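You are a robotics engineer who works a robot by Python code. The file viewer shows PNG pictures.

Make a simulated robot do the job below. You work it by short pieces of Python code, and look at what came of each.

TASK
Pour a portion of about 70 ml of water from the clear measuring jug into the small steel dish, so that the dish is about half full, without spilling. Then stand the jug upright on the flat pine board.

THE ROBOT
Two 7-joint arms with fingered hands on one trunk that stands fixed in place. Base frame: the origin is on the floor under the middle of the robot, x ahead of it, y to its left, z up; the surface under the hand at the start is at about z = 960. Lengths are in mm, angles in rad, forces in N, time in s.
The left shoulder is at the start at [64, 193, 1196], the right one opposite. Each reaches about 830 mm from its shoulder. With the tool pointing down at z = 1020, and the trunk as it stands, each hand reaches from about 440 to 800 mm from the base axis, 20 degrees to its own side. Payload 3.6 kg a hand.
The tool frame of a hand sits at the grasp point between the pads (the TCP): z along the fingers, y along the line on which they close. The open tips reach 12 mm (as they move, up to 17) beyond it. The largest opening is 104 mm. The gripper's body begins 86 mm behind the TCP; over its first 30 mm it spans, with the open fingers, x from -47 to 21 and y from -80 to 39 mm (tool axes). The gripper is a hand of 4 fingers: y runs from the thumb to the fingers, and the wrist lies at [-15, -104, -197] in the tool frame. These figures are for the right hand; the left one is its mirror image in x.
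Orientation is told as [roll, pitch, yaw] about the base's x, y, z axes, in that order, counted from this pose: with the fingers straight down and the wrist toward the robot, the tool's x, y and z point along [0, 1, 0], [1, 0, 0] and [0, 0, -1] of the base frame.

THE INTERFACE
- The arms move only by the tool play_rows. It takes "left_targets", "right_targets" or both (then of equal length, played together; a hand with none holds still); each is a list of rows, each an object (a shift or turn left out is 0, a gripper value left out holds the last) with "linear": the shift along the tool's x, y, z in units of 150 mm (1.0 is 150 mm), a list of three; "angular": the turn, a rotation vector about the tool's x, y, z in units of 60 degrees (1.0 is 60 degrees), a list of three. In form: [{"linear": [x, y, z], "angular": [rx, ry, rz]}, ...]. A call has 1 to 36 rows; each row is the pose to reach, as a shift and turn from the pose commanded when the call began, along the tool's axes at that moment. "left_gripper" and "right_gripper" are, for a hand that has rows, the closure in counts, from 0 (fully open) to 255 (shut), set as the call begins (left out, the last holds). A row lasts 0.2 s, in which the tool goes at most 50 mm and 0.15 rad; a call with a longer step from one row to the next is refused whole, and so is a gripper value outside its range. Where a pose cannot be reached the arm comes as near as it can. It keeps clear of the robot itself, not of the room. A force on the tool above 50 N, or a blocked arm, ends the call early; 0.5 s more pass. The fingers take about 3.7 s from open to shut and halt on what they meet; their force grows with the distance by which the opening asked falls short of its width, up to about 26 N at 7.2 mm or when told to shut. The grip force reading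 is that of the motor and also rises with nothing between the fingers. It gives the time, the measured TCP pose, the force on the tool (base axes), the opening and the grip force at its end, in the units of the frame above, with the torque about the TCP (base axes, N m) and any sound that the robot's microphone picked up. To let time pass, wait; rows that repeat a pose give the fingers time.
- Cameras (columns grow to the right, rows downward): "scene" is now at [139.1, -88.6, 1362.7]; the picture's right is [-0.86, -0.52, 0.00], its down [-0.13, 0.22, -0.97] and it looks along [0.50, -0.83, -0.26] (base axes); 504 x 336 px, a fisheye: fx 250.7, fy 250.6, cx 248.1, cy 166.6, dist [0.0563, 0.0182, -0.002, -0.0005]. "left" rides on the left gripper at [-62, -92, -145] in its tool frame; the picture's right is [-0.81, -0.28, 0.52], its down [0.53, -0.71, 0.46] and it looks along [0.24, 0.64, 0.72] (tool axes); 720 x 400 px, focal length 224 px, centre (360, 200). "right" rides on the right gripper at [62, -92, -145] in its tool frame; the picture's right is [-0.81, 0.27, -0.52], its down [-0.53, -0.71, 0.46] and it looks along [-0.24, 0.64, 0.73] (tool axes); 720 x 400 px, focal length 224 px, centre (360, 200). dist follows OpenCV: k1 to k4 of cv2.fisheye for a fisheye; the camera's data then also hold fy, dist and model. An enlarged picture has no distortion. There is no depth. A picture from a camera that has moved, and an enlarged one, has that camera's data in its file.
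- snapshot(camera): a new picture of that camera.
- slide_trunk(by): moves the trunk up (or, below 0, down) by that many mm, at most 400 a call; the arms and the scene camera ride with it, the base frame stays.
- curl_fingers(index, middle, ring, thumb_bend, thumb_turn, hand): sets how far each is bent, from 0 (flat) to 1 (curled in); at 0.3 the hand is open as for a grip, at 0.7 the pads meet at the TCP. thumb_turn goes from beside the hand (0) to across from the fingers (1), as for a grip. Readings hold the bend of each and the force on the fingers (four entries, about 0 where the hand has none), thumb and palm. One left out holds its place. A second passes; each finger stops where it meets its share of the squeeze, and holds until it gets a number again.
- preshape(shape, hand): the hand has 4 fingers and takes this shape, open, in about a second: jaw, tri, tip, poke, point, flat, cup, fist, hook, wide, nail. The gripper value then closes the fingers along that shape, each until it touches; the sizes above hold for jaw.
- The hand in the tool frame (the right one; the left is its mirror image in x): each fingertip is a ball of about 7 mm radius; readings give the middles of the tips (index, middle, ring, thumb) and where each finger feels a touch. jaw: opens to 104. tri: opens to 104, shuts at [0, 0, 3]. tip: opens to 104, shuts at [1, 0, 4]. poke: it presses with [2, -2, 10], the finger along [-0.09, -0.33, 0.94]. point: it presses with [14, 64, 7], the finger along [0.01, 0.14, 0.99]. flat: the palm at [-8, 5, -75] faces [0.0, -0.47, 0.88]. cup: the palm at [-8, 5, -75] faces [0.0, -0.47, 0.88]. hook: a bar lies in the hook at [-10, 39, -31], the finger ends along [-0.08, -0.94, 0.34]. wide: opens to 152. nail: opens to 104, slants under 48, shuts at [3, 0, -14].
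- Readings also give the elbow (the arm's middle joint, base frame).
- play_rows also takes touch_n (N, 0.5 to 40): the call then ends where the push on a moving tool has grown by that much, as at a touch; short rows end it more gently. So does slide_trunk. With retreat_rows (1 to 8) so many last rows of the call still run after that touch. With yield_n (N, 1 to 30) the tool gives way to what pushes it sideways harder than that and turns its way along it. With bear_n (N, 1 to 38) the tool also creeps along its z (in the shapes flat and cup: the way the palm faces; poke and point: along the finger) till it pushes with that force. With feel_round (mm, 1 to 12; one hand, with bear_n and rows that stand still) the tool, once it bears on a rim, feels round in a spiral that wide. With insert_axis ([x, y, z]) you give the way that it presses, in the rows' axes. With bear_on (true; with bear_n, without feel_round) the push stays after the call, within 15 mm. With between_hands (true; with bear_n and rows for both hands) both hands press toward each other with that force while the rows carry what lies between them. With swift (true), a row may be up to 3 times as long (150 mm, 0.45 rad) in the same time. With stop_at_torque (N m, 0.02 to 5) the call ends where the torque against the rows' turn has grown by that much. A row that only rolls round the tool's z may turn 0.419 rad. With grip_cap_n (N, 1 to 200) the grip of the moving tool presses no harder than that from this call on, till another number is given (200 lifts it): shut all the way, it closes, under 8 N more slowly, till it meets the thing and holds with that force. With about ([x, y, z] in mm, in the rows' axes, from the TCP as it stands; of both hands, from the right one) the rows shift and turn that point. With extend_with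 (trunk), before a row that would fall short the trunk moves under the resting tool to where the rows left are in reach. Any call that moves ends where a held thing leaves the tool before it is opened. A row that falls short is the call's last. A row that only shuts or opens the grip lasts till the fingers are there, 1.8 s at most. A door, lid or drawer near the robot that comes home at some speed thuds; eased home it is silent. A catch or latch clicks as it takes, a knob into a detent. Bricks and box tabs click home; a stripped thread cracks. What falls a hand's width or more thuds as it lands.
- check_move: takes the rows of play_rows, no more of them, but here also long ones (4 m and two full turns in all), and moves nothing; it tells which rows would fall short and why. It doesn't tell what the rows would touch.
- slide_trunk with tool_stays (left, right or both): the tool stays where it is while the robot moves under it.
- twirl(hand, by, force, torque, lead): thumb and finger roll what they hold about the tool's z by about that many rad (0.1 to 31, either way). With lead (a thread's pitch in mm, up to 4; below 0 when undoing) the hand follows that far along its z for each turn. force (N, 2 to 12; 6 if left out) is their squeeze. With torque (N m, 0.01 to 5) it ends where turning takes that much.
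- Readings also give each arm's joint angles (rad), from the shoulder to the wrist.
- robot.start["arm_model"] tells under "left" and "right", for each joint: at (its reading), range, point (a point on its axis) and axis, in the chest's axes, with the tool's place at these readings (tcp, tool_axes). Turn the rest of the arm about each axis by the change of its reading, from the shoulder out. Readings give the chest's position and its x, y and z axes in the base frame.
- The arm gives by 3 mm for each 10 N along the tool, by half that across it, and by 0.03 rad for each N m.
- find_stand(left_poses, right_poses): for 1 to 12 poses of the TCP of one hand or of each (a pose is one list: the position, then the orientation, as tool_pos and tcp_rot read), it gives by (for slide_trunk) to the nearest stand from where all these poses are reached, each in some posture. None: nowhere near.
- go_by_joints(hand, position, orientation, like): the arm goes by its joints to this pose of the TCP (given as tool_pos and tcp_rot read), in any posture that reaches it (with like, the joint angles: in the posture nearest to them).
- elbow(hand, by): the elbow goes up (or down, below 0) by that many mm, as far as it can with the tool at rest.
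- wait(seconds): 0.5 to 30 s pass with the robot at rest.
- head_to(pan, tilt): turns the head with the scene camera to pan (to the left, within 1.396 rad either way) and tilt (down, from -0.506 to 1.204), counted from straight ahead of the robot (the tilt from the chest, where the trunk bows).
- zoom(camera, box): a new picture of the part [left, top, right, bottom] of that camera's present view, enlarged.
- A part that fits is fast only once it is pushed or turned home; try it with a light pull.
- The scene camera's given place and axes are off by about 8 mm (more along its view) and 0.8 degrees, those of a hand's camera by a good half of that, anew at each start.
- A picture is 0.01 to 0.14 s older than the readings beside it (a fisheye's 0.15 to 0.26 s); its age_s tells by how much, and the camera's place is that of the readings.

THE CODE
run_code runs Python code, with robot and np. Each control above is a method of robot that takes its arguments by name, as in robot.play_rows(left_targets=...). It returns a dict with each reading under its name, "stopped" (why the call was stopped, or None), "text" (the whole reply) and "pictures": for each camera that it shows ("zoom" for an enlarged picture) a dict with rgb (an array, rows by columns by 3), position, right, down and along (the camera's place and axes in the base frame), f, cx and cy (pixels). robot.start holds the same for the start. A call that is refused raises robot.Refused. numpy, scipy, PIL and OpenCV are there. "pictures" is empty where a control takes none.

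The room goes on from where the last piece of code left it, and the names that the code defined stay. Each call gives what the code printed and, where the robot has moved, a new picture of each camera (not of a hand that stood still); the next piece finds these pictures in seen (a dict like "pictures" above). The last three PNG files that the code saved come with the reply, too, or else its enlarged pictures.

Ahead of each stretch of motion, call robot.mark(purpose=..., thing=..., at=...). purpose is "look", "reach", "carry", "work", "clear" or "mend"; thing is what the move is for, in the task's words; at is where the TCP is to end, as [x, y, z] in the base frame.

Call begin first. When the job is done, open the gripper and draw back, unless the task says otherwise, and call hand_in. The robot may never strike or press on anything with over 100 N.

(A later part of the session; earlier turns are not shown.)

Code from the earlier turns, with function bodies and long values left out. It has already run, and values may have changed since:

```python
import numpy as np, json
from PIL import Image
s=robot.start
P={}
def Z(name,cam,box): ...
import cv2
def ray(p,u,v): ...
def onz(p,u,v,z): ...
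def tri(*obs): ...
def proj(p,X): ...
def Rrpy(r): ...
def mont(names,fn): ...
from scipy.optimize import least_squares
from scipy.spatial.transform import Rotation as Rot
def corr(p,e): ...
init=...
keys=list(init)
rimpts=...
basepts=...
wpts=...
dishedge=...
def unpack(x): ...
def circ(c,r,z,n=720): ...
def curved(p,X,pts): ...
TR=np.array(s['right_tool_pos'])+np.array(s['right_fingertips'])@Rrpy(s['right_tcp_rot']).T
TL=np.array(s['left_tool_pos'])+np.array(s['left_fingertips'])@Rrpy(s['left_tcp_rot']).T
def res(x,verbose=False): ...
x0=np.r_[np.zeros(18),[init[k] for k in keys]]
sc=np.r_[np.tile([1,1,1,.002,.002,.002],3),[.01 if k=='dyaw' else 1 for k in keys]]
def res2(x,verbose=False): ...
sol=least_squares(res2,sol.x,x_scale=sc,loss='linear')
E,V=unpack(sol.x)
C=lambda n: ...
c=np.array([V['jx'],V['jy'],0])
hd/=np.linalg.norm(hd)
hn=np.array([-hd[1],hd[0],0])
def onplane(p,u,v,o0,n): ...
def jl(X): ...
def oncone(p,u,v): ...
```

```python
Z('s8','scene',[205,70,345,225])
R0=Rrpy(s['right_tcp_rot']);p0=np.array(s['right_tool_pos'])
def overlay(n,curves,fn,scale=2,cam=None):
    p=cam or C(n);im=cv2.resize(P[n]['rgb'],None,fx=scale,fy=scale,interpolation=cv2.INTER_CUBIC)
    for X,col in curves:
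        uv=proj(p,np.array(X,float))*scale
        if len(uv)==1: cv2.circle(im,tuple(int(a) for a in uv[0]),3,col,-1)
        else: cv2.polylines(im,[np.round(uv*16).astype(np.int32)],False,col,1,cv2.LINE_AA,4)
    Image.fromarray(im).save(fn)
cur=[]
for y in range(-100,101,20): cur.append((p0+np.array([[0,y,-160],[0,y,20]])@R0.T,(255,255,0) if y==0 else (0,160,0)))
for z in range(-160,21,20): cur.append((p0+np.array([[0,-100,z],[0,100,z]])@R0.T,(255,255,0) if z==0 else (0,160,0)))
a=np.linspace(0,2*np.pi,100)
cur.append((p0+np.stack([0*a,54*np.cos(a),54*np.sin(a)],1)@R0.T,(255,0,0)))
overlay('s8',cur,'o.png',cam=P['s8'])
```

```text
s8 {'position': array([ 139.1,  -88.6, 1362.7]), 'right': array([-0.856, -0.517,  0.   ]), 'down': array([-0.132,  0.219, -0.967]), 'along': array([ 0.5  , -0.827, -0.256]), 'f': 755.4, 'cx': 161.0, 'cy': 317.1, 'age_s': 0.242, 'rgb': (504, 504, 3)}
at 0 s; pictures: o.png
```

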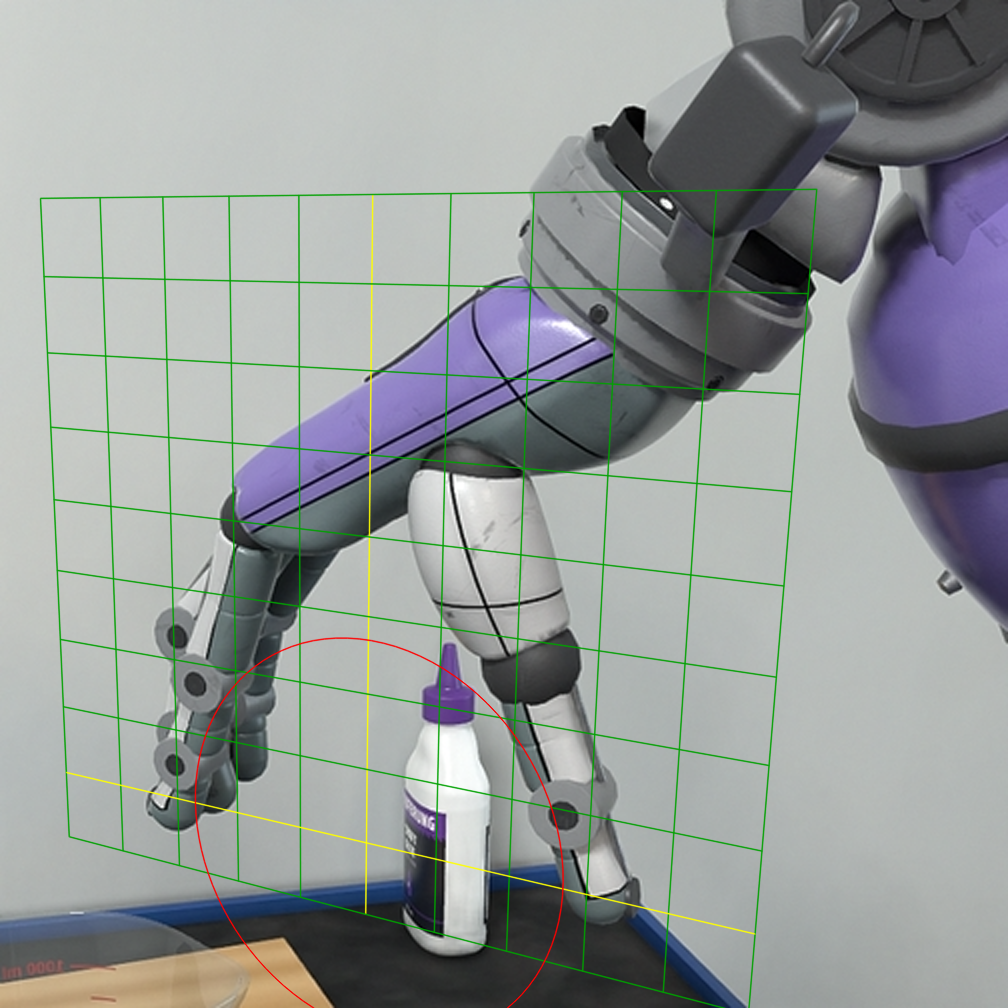

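```python
AM=s['arm_model']['right'];LIM=np.array(AM['range'])
def fk(q,st):
    R=np.eye(3);t=np.zeros(3);pts=[]
    for i in range(7):
        a=np.array(AM['axis'][i]);p=np.array(AM['point'][i]);pts.append(R@p+t)
        Ri=Rot.from_rotvec(a/np.linalg.norm(a)*(q[i]-AM['at'][i])).as_matrix()
        t=R@(p-Ri@p)+t;R=R@Ri
    Cx=np.array(st['chest axes']).T;cp=np.array(st['chest position'])
    return cp+Cx@(R@np.array(AM['tcp'])+t),Cx@R@np.array(AM['tool_axes']).T,cp+np.array(pts)@Cx.T
def ik(p,R,q0,st,w=0.02):
    def f(q):
        a,b,_=fk(q,st);return np.r_[(a-p)/10,Rot.from_matrix(b@R.T).as_rotvec()*30,w*(q-q0)]
    r=least_squares(f,np.clip(q0,LIM[:,0]+.021,LIM[:,1]-.021),bounds=(LIM[:,0]+.02,LIM[:,1]-.02),max_nfev=60)
    return r.x,np.linalg.norm(r.fun[:3])*10,np.linalg.norm(r.fun[3:6])/30
def Rside(al):
    al=np.radians(al);z=np.array([np.cos(al),np.sin(al),0]);x=np.array([0,0,1.]);return np.stack([x,np.cross(z,x),z],1)
def rpy(R):
    return Rot.from_matrix(R@np.array([[0,1,0],[1,0,0],[0,0,-1]],float)).as_euler('xyz')
q0=np.array(s['right_joint angles']);print(fk(q0,s))
bar=np.array([546,-391.5,963+85])
rng=np.random.default_rng(0)
for al in (-54,-64,-74,-79,-84,-90):
    R=Rside(al);p=bar-R@np.array([-10,39,-31])
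    fs=robot.find_stand(right_poses=[list(p)+list(rpy(R))])
    print(al,p,fs['text'][:200])
    out=[]
    for k in range(8):
        qi=q0 if k==0 else rng.uniform(LIM[:,0],LIM[:,1])
        q,e1,e2=ik(p,R,qi,s,0.005)
        out.append((round(e1,1),round(e2,3),q,fk(q,s)[2][3]))
    for o in [out[0]]+sorted(out[1:],key=lambda o:o[0]+o[1]*300)[:3]: print('   ',*o)
```

```text
(array([ 317.379, -403.238, 1213.234]), array([[-0.001,  1.   ,  0.002],
       [ 1.   ,  0.001, -0.001],
       [-0.001,  0.002, -1.   ]]), array([[  64.822, -124.3  , 1197.928],
       [  64.822, -192.3  , 1197.928],
       [  58.487, -284.902, 1185.453],
       [  59.786, -505.102, 1180.31 ],
       [ 113.308, -495.522, 1260.196],
       [ 212.469, -418.071, 1410.279],
       [ 245.707, -418.083, 1366.502]]))
-54 [ 595.773 -393.656 1058.   ] by: -100.0
    0.0 0.0 [ 1.132  0.032 -0.115  1.234 -1.508 -1.686  2.799] [ 284.257 -198.978  974.354]
    0.0 0.0 [ 1.225  0.297 -0.555  1.234  2.065  1.976 -0.256] [ 294.86  -268.846  999.421]
    31.5 0.088 [ 1.5   -0.381  1.053  0.854 -2.664 -1.284 -2.982] [ 331.501  -99.667 1061.979]
    31.5 0.088 [ 1.5   -0.381  1.053  0.854 -2.664 -1.284 -2.982] [ 331.502  -99.667 1061.98 ]
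-64 [ 594.642 -402.266 1058.   ] by: -300.0
    0.0 0.0 [ 1.279  0.006 -0.065  0.961 -1.571 -1.808  2.916] [ 314.796 -192.339 1008.998]
    0.0 0.0 [ 2.035 -0.381  2.29   0.96   2.538 -1.364 -2.573] [ 362.793  -96.45  1183.586]
    0.0 0.0 [ 1.299  0.116 -0.293  0.961 -1.345 -1.928  2.931] [ 316.893 -220.172 1013.903]
    0.0 0.0 [ 1.319  0.17  -0.411  0.961 -1.225 -1.987  2.949] [ 318.672 -233.554 1018.931]
-74 [ 592.034 -410.549 1058.   ] by: -300.0
    9.8 0.028 [ 1.399  0.014 -0.044  0.754 -1.571 -1.935  2.982] [ 335.678 -195.517 1040.422]
    0.0 0.0 [ 1.5    0.045 -0.173  0.54   1.738  1.987 -0.014] [ 349.895 -201.442 1068.193]
    0.0 0.0 [ 1.904 -0.214  2.185  0.542  2.674 -1.674 -2.726] [ 370.733 -149.138 1145.633]
    0.0 0.0 [ 1.496 -0.009  0.031  0.54   1.534  1.929 -0.018] [ 349.683 -190.571 1067.419]
-79 [ 590.199 -414.489 1058.   ] by: -300.0
    18.5 0.051 [ 1.432  0.02  -0.028  0.707 -1.58  -1.987  2.982] [ 340.677 -197.806 1049.419]
    4.9 0.012 [ 1.802 -0.072  2.005  0.194  2.842 -1.888 -2.828] [ 367.868 -196.31  1118.388]
    4.9 0.012 [ 1.839 -0.04   2.541  0.194  2.324 -1.916 -2.78 ] [ 367.869 -196.304 1118.395]
    4.9 0.02 [ 1.784  0.029 -2.546  0.055 -2.034  1.987  0.309] [ 362.93  -185.015 1101.708]
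-84 [ 588.027 -418.254 1058.   ] by: -300.0
    27.2 0.077 [ 1.459 -0.014  0.117  0.674 -1.715 -1.987  2.982] [ 344.484 -191.296 1056.614]
    15.7 0.037 [ 1.695 -0.03   0.642  0.194  1.031  1.981  0.184] [ 368.318 -200.347 1120.425]
    12.9 0.081 [ 1.789  0.053 -2.546  0.055 -2.013  1.987  0.312] [ 363.484 -192.279 1103.16 ]
    27.2 0.077 [ 1.459 -0.014  0.117  0.674 -1.715 -1.987  2.982] [ 344.484 -191.296 1056.613]
-90 [ 585.  -422.5 1058. ] by: None
    38.0 0.11 [ 1.488 -0.049  0.29   0.656 -1.875 -1.987  2.982] [ 347.955 -185.317 1063.882]
    28.3 0.065 [ 1.794 -0.05   1.755  0.195 -0.014  1.987  0.284] [ 368.712 -205.341 1122.693]
    28.3 0.065 [ 1.796 -0.049  1.778  0.195 -0.035  1.987  0.287] [ 368.714 -205.328 1122.697]
    28.3 0.065 [ 1.795 -0.05   1.765  0.195 -0.024  1.987  0.285] [ 368.713 -205.336 1122.694]
at 0 s; pictures: scene
```

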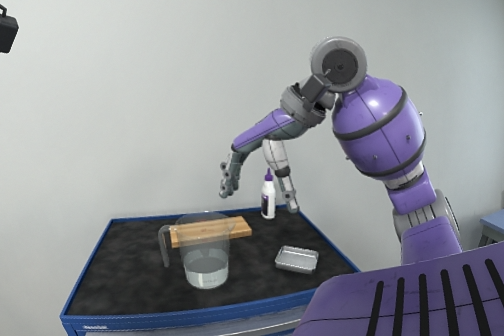

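```python
robot.mark(purpose='reach',thing='clear measuring jug',at=[594,-405,1058])
def show(r,h='right'):
    print('stopped',r['stopped'],'t',r['time'])
    for k in r:
        if k.startswith(h+'_') or k in('chest position','sound'): print(' ',k,r[k])
r=robot.preshape(shape='hook',hand='right');show(r);st=r
Z('s9','scene',[205,70,345,225]);Z('r6','right',[330,110,560,300])
R0=Rrpy(r['right_tcp_rot']);p0=np.array(r['right_tool_pos'])
def grid(p0,R0,x=0):
    cur=[]
    for y in range(-100,101,20): cur.append((p0+np.array([[x,y,-160],[x,y,20]])@R0.T,(255,255,0) if y==0 else (0,160,0)))
    for z in range(-160,21,20): cur.append((p0+np.array([[x,-100,z],[x,100,z]])@R0.T,(255,255,0) if z==0 else (0,160,0)))
    return cur
overlay('s9',grid(p0,R0,10)+[([p0+R0@np.array(t)],(255,0,0)) for t in r['right_fingertips']],'o.png',cam=P['s9'])
overlay('r6',[([p0+R0@np.array(t)],(255,0,0)) for t in r['right_fingertips']],'o2.png')
```

```text
stopped None t 1.6
  right_tool_pos [316.5, -403.9, 1211.6]
  right_tcp_rot [-0.002, -0.003, 0.0]
  right_force [1.1, 0.7, -0.1]
  right_torque [-0.03, -0.01, -0.02]
  right_finger_gap 40.0
  right_grip_force 0.1
  right_shape hook
  right_bend [0.58, 0.5, 0.53, 0.75, 0.13]
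  right_finger forces [0.0, 0.0, 0.0, 0.1, 0.0, 0.0]
  right_fingertips [[8.1, 34.2, -16.0], [-9.9, 39.1, -10.2], [-28.4, 34.8, -13.1], [48.9, 48.5, -41.3]]
  right_joint angles [-0.023, 1.421, 1.449, 2.126, 1.689, -1.881, 0.426]
  right_elbow [57.2, -507.5, 1178.4]
  chest position [46.8, 0.3, 1206.6]
s9 {'position': array([ 139.1,  -88.6, 1362.7]), 'right': array([-0.856, -0.517,  0.   ]), 'down': array([-0.132,  0.219, -0.967]), 'along': array([ 0.5  , -0.827, -0.256]), 'f': 755.4, 'cx': 161.0, 'cy': 317.1, 'age_s': 0.234, 'rgb': (504, 504, 3)}
r6 {'position': array([ 224.6, -341.9, 1356.1]), 'right': array([ 0.275, -0.81 ,  0.518]), 'down': array([-0.713, -0.534, -0.456]), 'along': array([ 0.645, -0.244, -0.724]), 'f': 471.6, 'cx': 181.1, 'cy': 189.5, 'age_s': 0.038, 'rgb': (400, 720, 3)}
at 2 s; pictures: scene, right, o.png, o2.png
```

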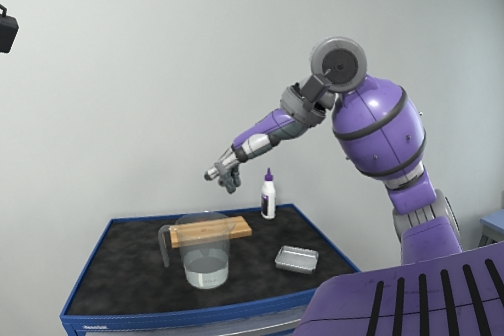

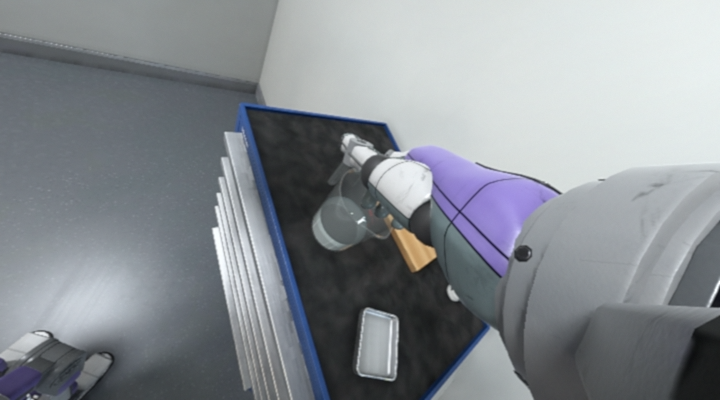

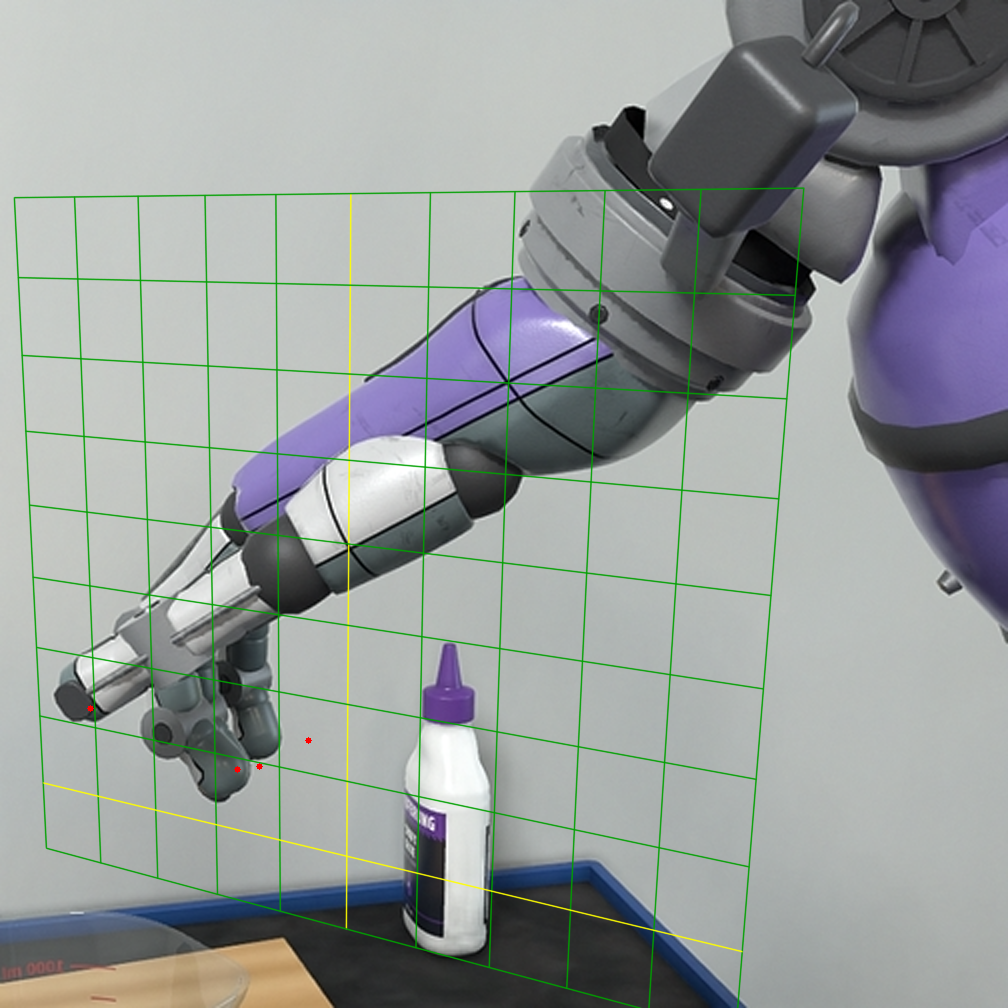

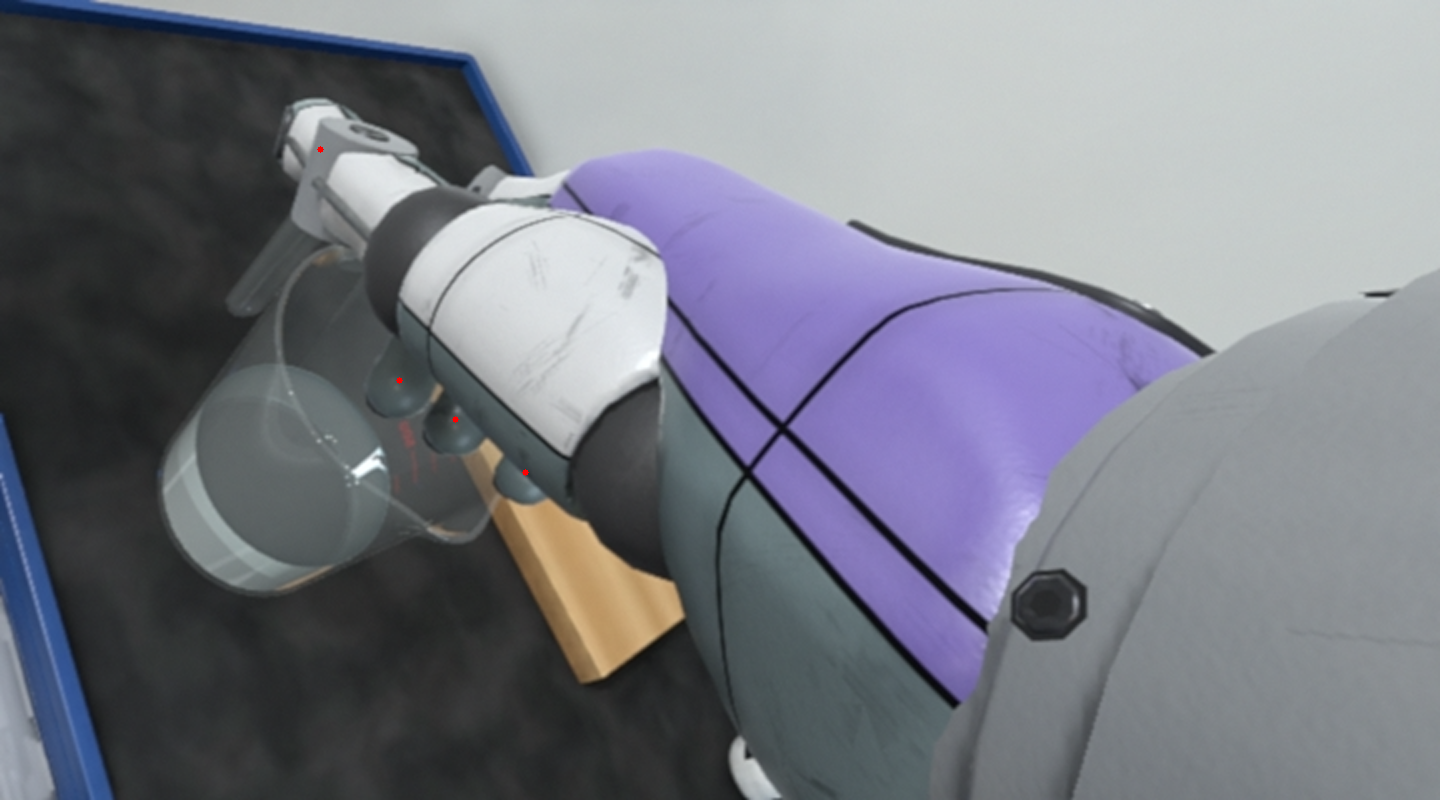

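```python
r=robot.wait(seconds=0.5);show(r);st=r
Z('s9','scene',[195,110,295,205]);Z('r6','right',[330,110,470,270])
overlay('s9',grid(p0,R0,10)+[([p0+R0@np.array(t)],(255,0,0)) for t in r['right_fingertips']],'o.png',cam=P['s9'])
overlay('r6',[([p0+R0@np.array(t)],(255,0,0)) for t in r['right_fingertips']],'o2.png')
```

```text
stopped None t 2.1
  right_tool_pos [316.5, -403.9, 1211.6]
  right_tcp_rot [-0.002, -0.003, 0.0]
  right_force [0.4, 0.6, 0.3]
  right_mean force [0.02, 0.01, 0.05]
  right_torque [0.0, 0.01, 0.02]
  right_finger_gap 39.8
  right_grip_force 0.0
  right_shape hook
  right_bend [0.6, 0.53, 0.58, 0.76, 0.14]
  right_finger forces [0.0, 0.1, 0.0, 0.1, 0.0, 0.1]
  right_fingertips [[8.3, 32.8, -17.2], [-10.5, 36.2, -10.2], [-27.9, 31.0, -16.1], [49.3, 48.8, -41.6]]
  right_joint angles [-0.023, 1.421, 1.449, 2.126, 1.689, -1.881, 0.426]
  right_elbow [57.2, -507.5, 1178.4]
  chest position [46.8, 0.3, 1206.6]
s9 {'position': array([ 139.1,  -88.6, 1362.7]), 'right': array([-0.856, -0.517,  0.   ]), 'down': array([-0.132,  0.219, -0.967]), 'along': array([ 0.5  , -0.827, -0.256]), 'f': 1232.5, 'cx': 267.7, 'cy': 298.6, 'age_s': 0.242, 'rgb': (504, 504, 3)}
r6 {'position': array([ 224.6, -341.9, 1356.1]), 'right': array([ 0.275, -0.81 ,  0.518]), 'down': array([-0.713, -0.533, -0.456]), 'along': array([ 0.645, -0.244, -0.724]), 'f': 560.0, 'cx': 260.0, 'cy': 225.0, 'age_s': 0.046, 'rgb': (400, 720, 3)}
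at 2 s; pictures: scene, o.png, o2.png
```

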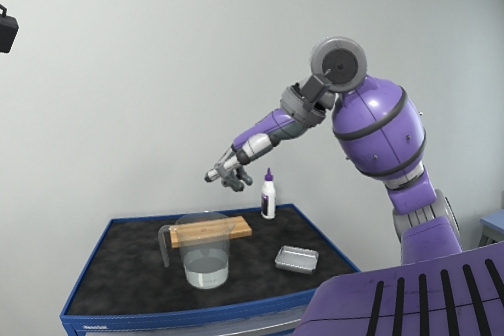

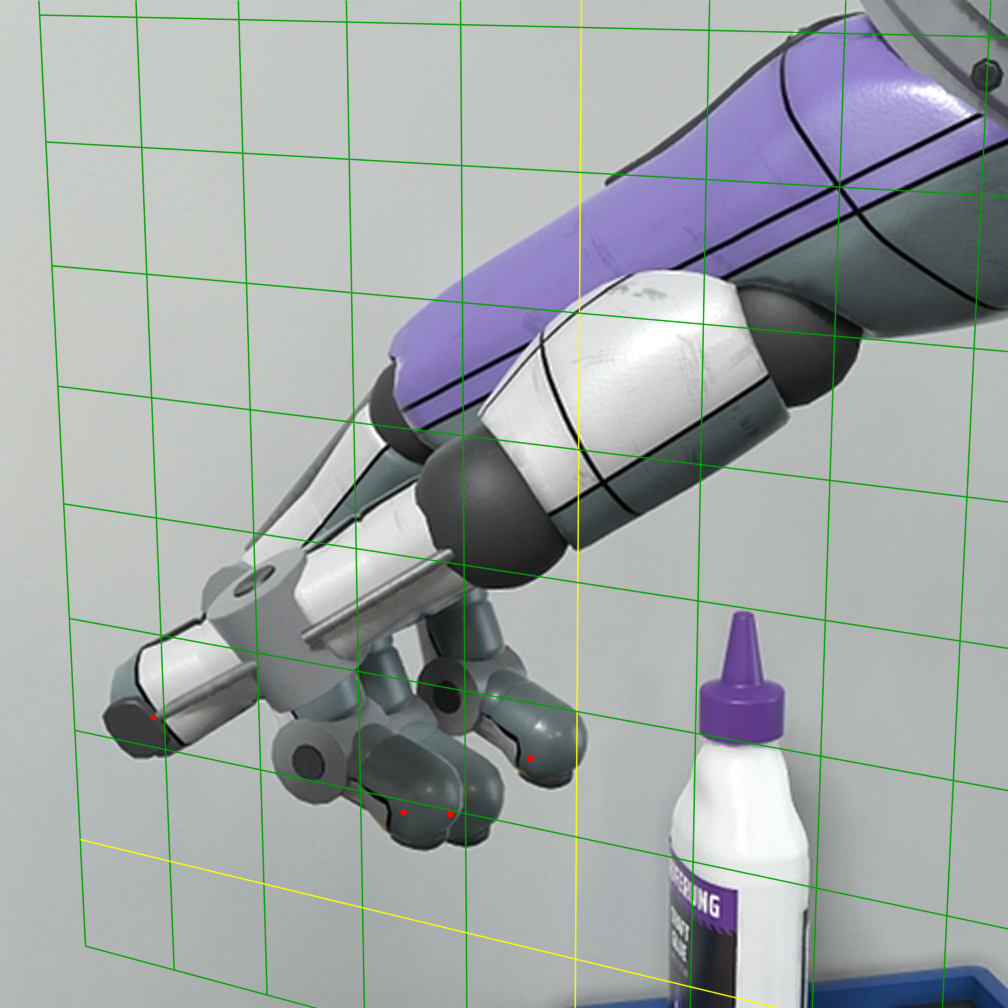

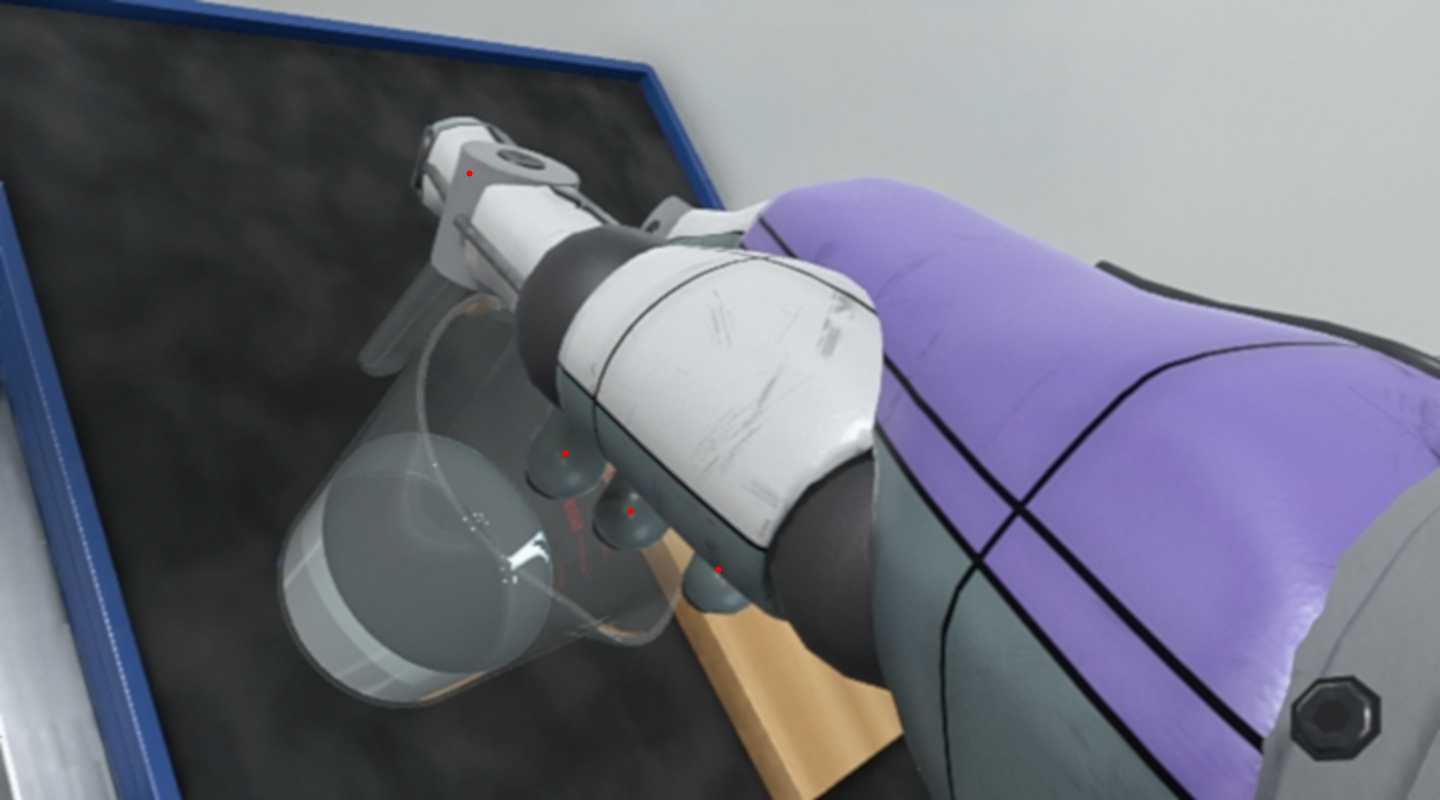

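```python
robot.mark(purpose='look',thing='clear measuring jug',at=list(p0))
r=robot.curl_fingers(index=0.9,middle=0.9,ring=0.9,thumb_bend=0.2,thumb_turn=0.5,hand='right');show(r)
r=robot.wait(seconds=0.5);show(r);st=r
Z('s10','scene',[205,105,310,215]);Z('r7','right',[290,110,500,330])
overlay('s10',grid(p0,R0,10)+[([p0+R0@np.array(t)],(255,0,0)) for t in r['right_fingertips']],'o.png',cam=P['s10'])
overlay('r7',[([p0+R0@np.array(t)],(255,0,0)) for t in r['right_fingertips']],'o2.png')
```

```text
stopped None t 3.4
  right_tool_pos [316.5, -403.9, 1211.6]
  right_tcp_rot [-0.002, -0.003, 0.0]
  right_force [-0.6, 0.4, -0.6]
  right_mean force [-0.09, 0.07, -0.26]
  right_torque [0.01, 0.0, 0.02]
  right_finger_gap 69.0
  right_grip_force 0.0
  right_shape fingers
  right_bend [0.79, 0.79, 0.8, 0.34, 0.35]
  right_finger forces [0.0, 0.0, 0.0, 0.0, 0.0, 0.0]
  right_fingertips [[6.8, 6.0, -22.6], [-10.3, 5.6, -22.6], [-26.6, 2.2, -29.2], [82.2, -30.9, -25.9]]
  right_joint angles [-0.023, 1.421, 1.449, 2.126, 1.689, -1.881, 0.426]
  right_elbow [57.2, -507.5, 1178.4]
  chest position [46.8, 0.3, 1206.6]
stopped None t 3.9
  right_tool_pos [316.5, -403.9, 1211.6]
  right_tcp_rot [-0.002, -0.003, 0.0]
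  right_force [0.3, 0.4, 0.4]
  right_mean force [-0.2, 0.37, -0.03]
  right_torque [0.04, 0.01, 0.0]
  right_finger_gap 72.8
  right_grip_force 0.2
  right_shape fingers
  right_bend [0.84, 0.85, 0.85, 0.3, 0.49]
  right_finger forces [0.0, 0.1, 0.0, 0.0, 0.1, 0.0]
  right_fingertips [[5.8, -4.9, -29.4], [-10.4, -6.4, -30.6], [-24.6, -8.4, -36.9], [71.9, -62.6, -24.7]]
  right_joint angles [-0.023, 1.421, 1.449, 2.126, 1.689, -1.881, 0.426]
  right_elbow [57.2, -507.5, 1178.4]
  chest position [46.8, 0.3, 1206.6]
s10 {'position': array([ 139.1,  -88.6, 1362.7]), 'right': array([-0.856, -0.517,  0.   ]), 'down': array([-0.132,  0.219, -0.967]), 'along': array([ 0.5  , -0.827, -0.256]), 'f': 1113.1, 'cx': 207.9, 'cy': 283.0, 'age_s': 0.26, 'rgb': (504, 504, 3)}
r7 {'position': array([ 224.6, -341.9, 1356.1]), 'right': array([ 0.275, -0.81 ,  0.518]), 'down': array([-0.713, -0.534, -0.456]), 'along': array([ 0.645, -0.244, -0.724]), 'f': 407.3, 'cx': 296.4, 'cy': 163.6, 'age_s': 0.03, 'rgb': (400, 720, 3)}
at 4 s; pictures: scene, right, o.png, o2.png
```

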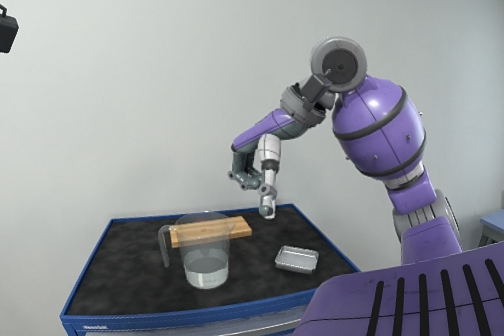

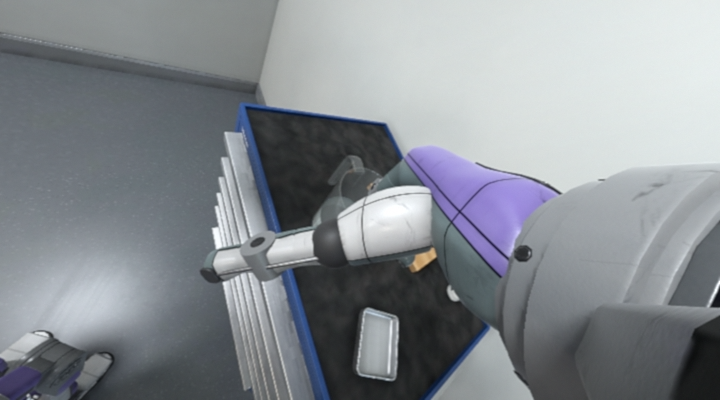

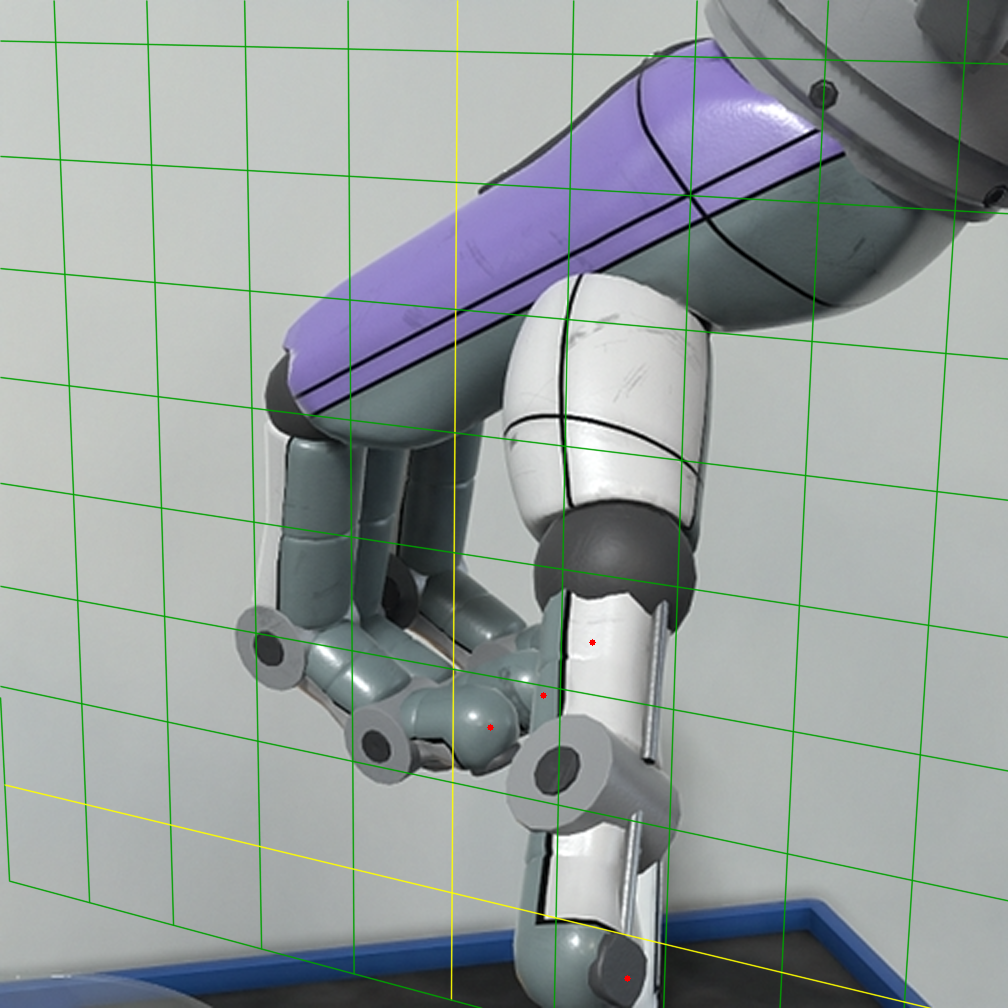

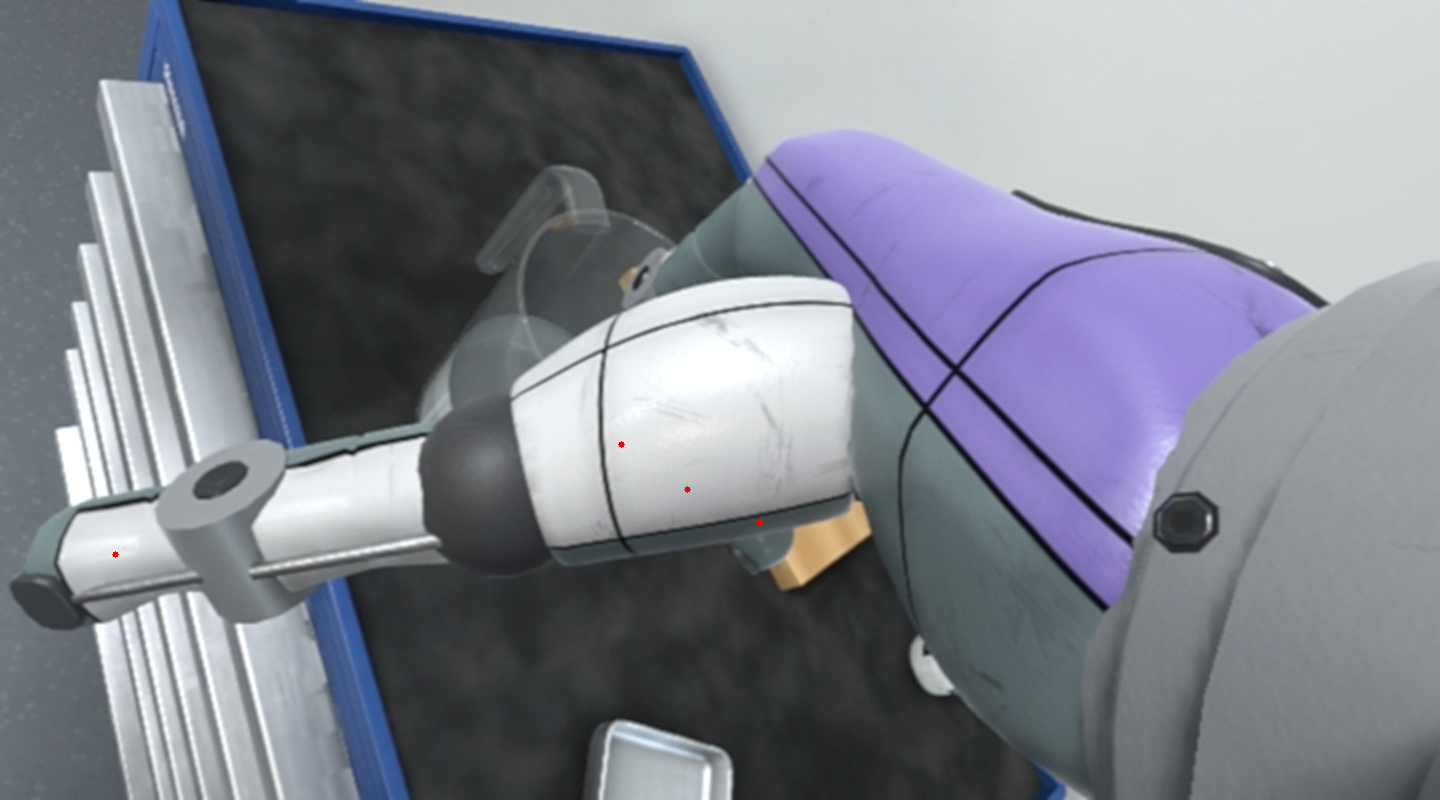

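```python
r=robot.curl_fingers(index=1,middle=1,ring=1,hand='right');print(r['right_bend'],r['right_fingertips'])
r=robot.wait(seconds=1.0);show(r);st=r
Z('s11','scene',[215,115,300,205]);Z('r8','right',[330,130,480,300])
overlay('s11',grid(p0,R0,10)+[([p0+R0@np.array(t)],(255,0,0)) for t in r['right_fingertips']],'o.png',cam=P['s11'])
overlay('r8',[([p0+R0@np.array(t)],(255,0,0)) for t in r['right_fingertips']],'o2.png')
```

```text
[0.96, 0.99, 0.98, 0.29, 0.5] [[5.3, -10.9, -51.1], [-9.4, -8.7, -55.3], [-23.5, -12.5, -59.9], [71.9, -62.6, -24.7]]
stopped None t 6.2
  right_tool_pos [316.5, -403.9, 1211.6]
  right_tcp_rot [-0.002, -0.003, 0.0]
  right_force [0.4, -0.1, 0.0]
  right_mean force [0.07, -0.11, 0.09]
  right_torque [0.0, -0.04, 0.03]
  right_finger_gap 79.5
  right_grip_force 0.0
  right_shape fingers
  right_bend [1.0, 1.0, 1.0, 0.23, 0.49]
  right_finger forces [0.0, 0.0, 0.1, 0.1, 0.1, 0.0]
  right_fingertips [[5.0, -4.7, -57.7], [-9.5, -7.2, -59.2], [-24.7, -10.1, -63.2], [71.9, -62.6, -24.7]]
  right_joint angles [-0.023, 1.421, 1.449, 2.126, 1.689, -1.881, 0.426]
  right_elbow [57.2, -507.5, 1178.4]
  chest position [46.8, 0.3, 1206.6]
s11 {'position': array([ 139.1,  -88.6, 1362.7]), 'right': array([-0.856, -0.517,  0.   ]), 'down': array([-0.132,  0.219, -0.967]), 'along': array([ 0.5  , -0.827, -0.256]), 'f': 1373.3, 'cx': 198.2, 'cy': 289.6, 'age_s': 0.248, 'rgb': (504, 504, 3)}
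r8 {'position': array([ 224.6, -341.9, 1356.1]), 'right': array([ 0.275, -0.81 ,  0.518]), 'down': array([-0.713, -0.534, -0.456]), 'along': array([ 0.645, -0.244, -0.724]), 'f': 527.1, 'cx': 254.1, 'cy': 164.7, 'age_s': 0.019, 'rgb': (400, 720, 3)}
at 6 s; pictures: scene, right, o.png, o2.png
```

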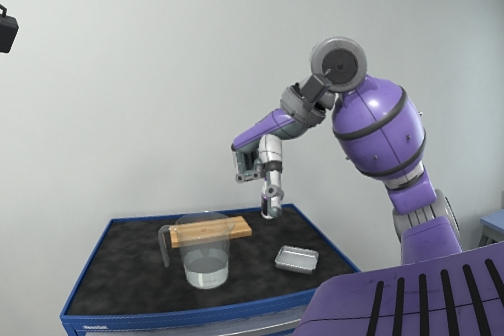

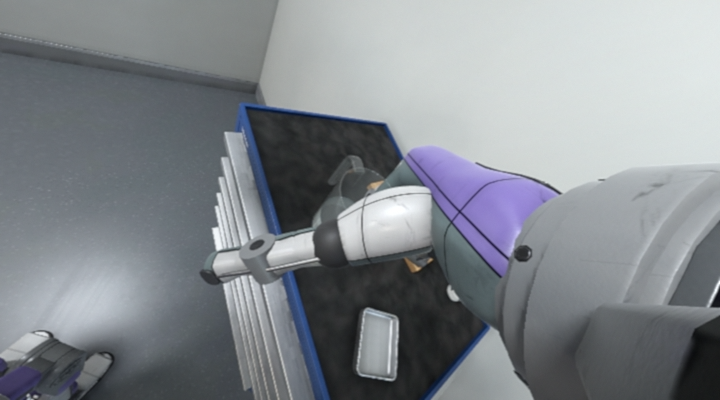

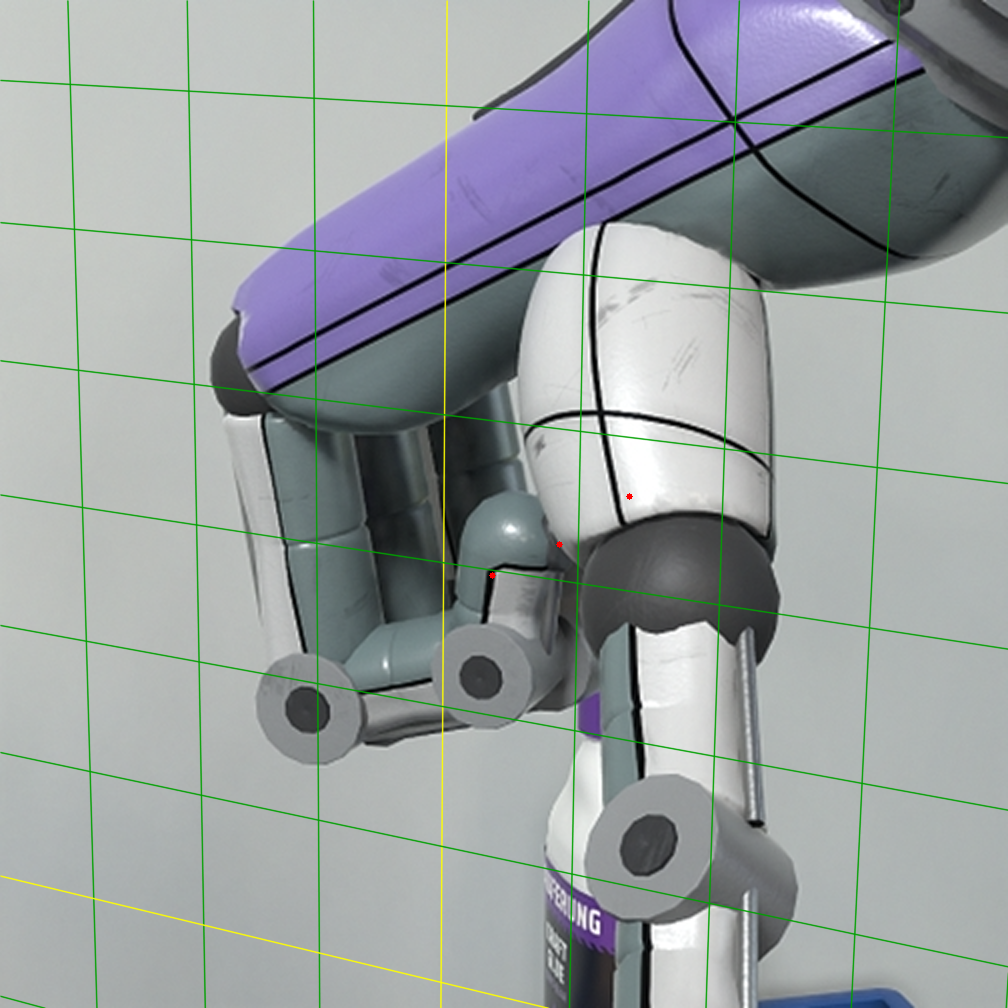

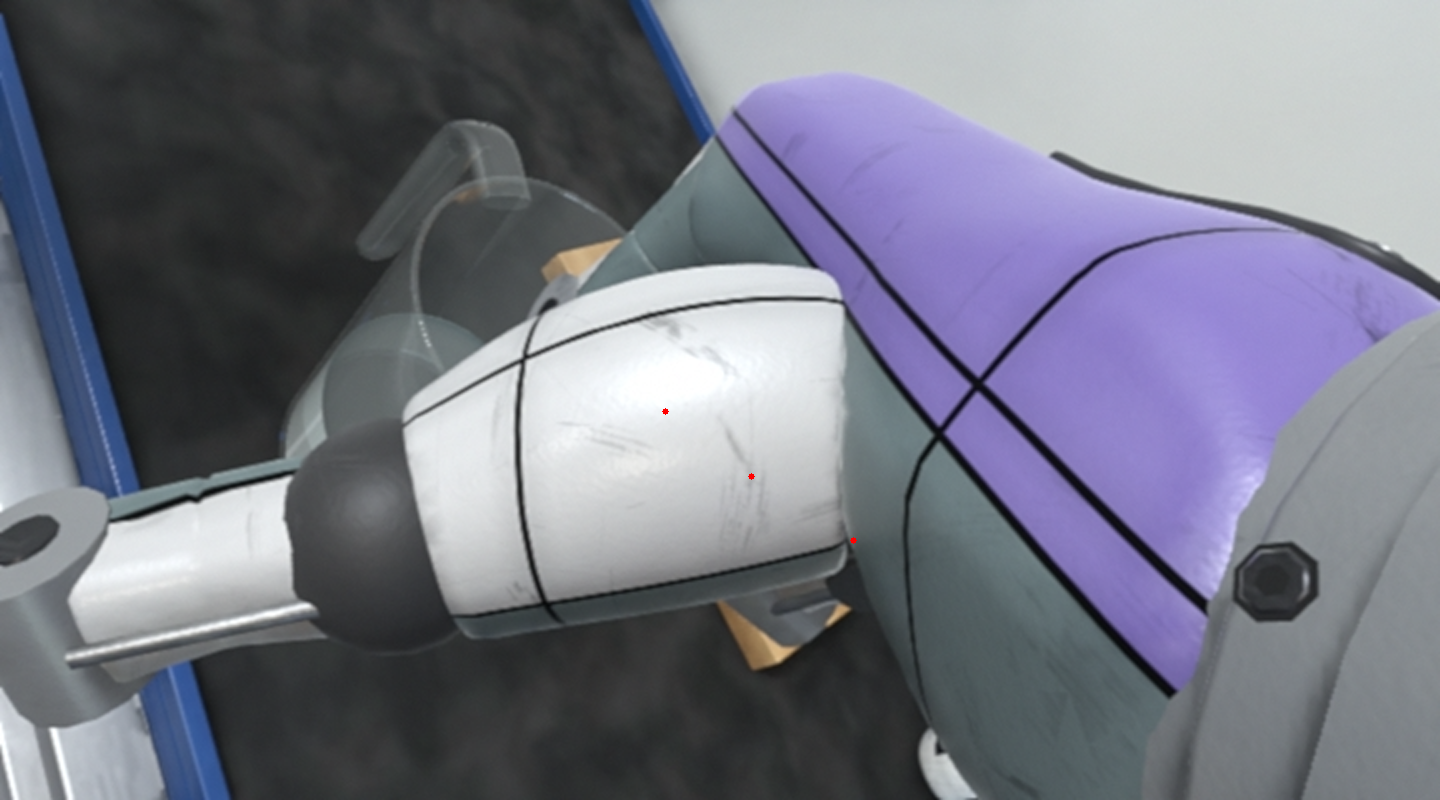

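```python
r=robot.play_rows(right_targets=[{'linear':[0,0,0],'angular':[0,0,0]}],right_gripper=255);print(r['time'],r['right_shape'],r['right_finger_gap'],r['right_bend'],r['right_fingertips'],r['right_finger forces'])
for i in range(2):
    r=robot.wait(seconds=0.5);print(r['time'],r['right_finger_gap'],r['right_bend'],r['right_fingertips'],r['right_finger forces'])
st=r
Z('s12','scene',[205,115,300,205]);Z('r9','right',[330,110,480,300])
overlay('s12',grid(p0,R0,10)+[([p0+R0@np.array(t)],(255,0,0)) for t in r['right_fingertips']],'o.png',cam=P['s12'])
overlay('r9',[([p0+R0@np.array(t)],(255,0,0)) for t in r['right_fingertips']],'o2.png')
```

```text
6.9 hook 0.1 [1.0, 1.0, 0.99, 0.33, 0.2] [[6.8, -3.1, -58.4], [-10.2, -5.9, -56.8], [-27.2, -8.1, -61.0], [54.5, 46.1, -39.6]] [0.1, 0.0, 0.0, 0.0, 0.0, 0.1]
7.4 0.1 [1.0, 1.0, 1.0, 0.77, 0.13] [[8.1, -1.9, -61.3], [-9.8, -3.1, -61.6], [-27.5, -7.2, -65.6], [47.1, 49.6, -41.8]] [0.1, 0.0, 0.0, 0.0, 0.0, 0.0]
7.9 0.1 [1.0, 1.0, 1.0, 0.81, 0.13] [[7.6, -1.4, -64.8], [-10.7, -1.6, -65.8], [-26.8, -5.2, -67.7], [39.9, 52.3, -44.2]] [0.0, 0.0, 0.0, 0.1, 0.1, 0.1]
s12 {'position': array([ 139.1,  -88.6, 1362.7]), 'right': array([-0.856, -0.517,  0.   ]), 'down': array([-0.132,  0.219, -0.967]), 'along': array([ 0.5  , -0.827, -0.256]), 'f': 1300.7, 'cx': 228.0, 'cy': 287.6, 'age_s': 0.26, 'rgb': (504, 504, 3)}
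r9 {'position': array([ 224.6, -341.9, 1356.1]), 'right': array([ 0.275, -0.81 ,  0.518]), 'down': array([-0.713, -0.534, -0.456]), 'along': array([ 0.645, -0.244, -0.724]), 'f': 471.6, 'cx': 265.3, 'cy': 189.5, 'age_s': 0.031, 'rgb': (400, 720, 3)}
at 8 s; pictures: scene, right, o.png, o2.png
```

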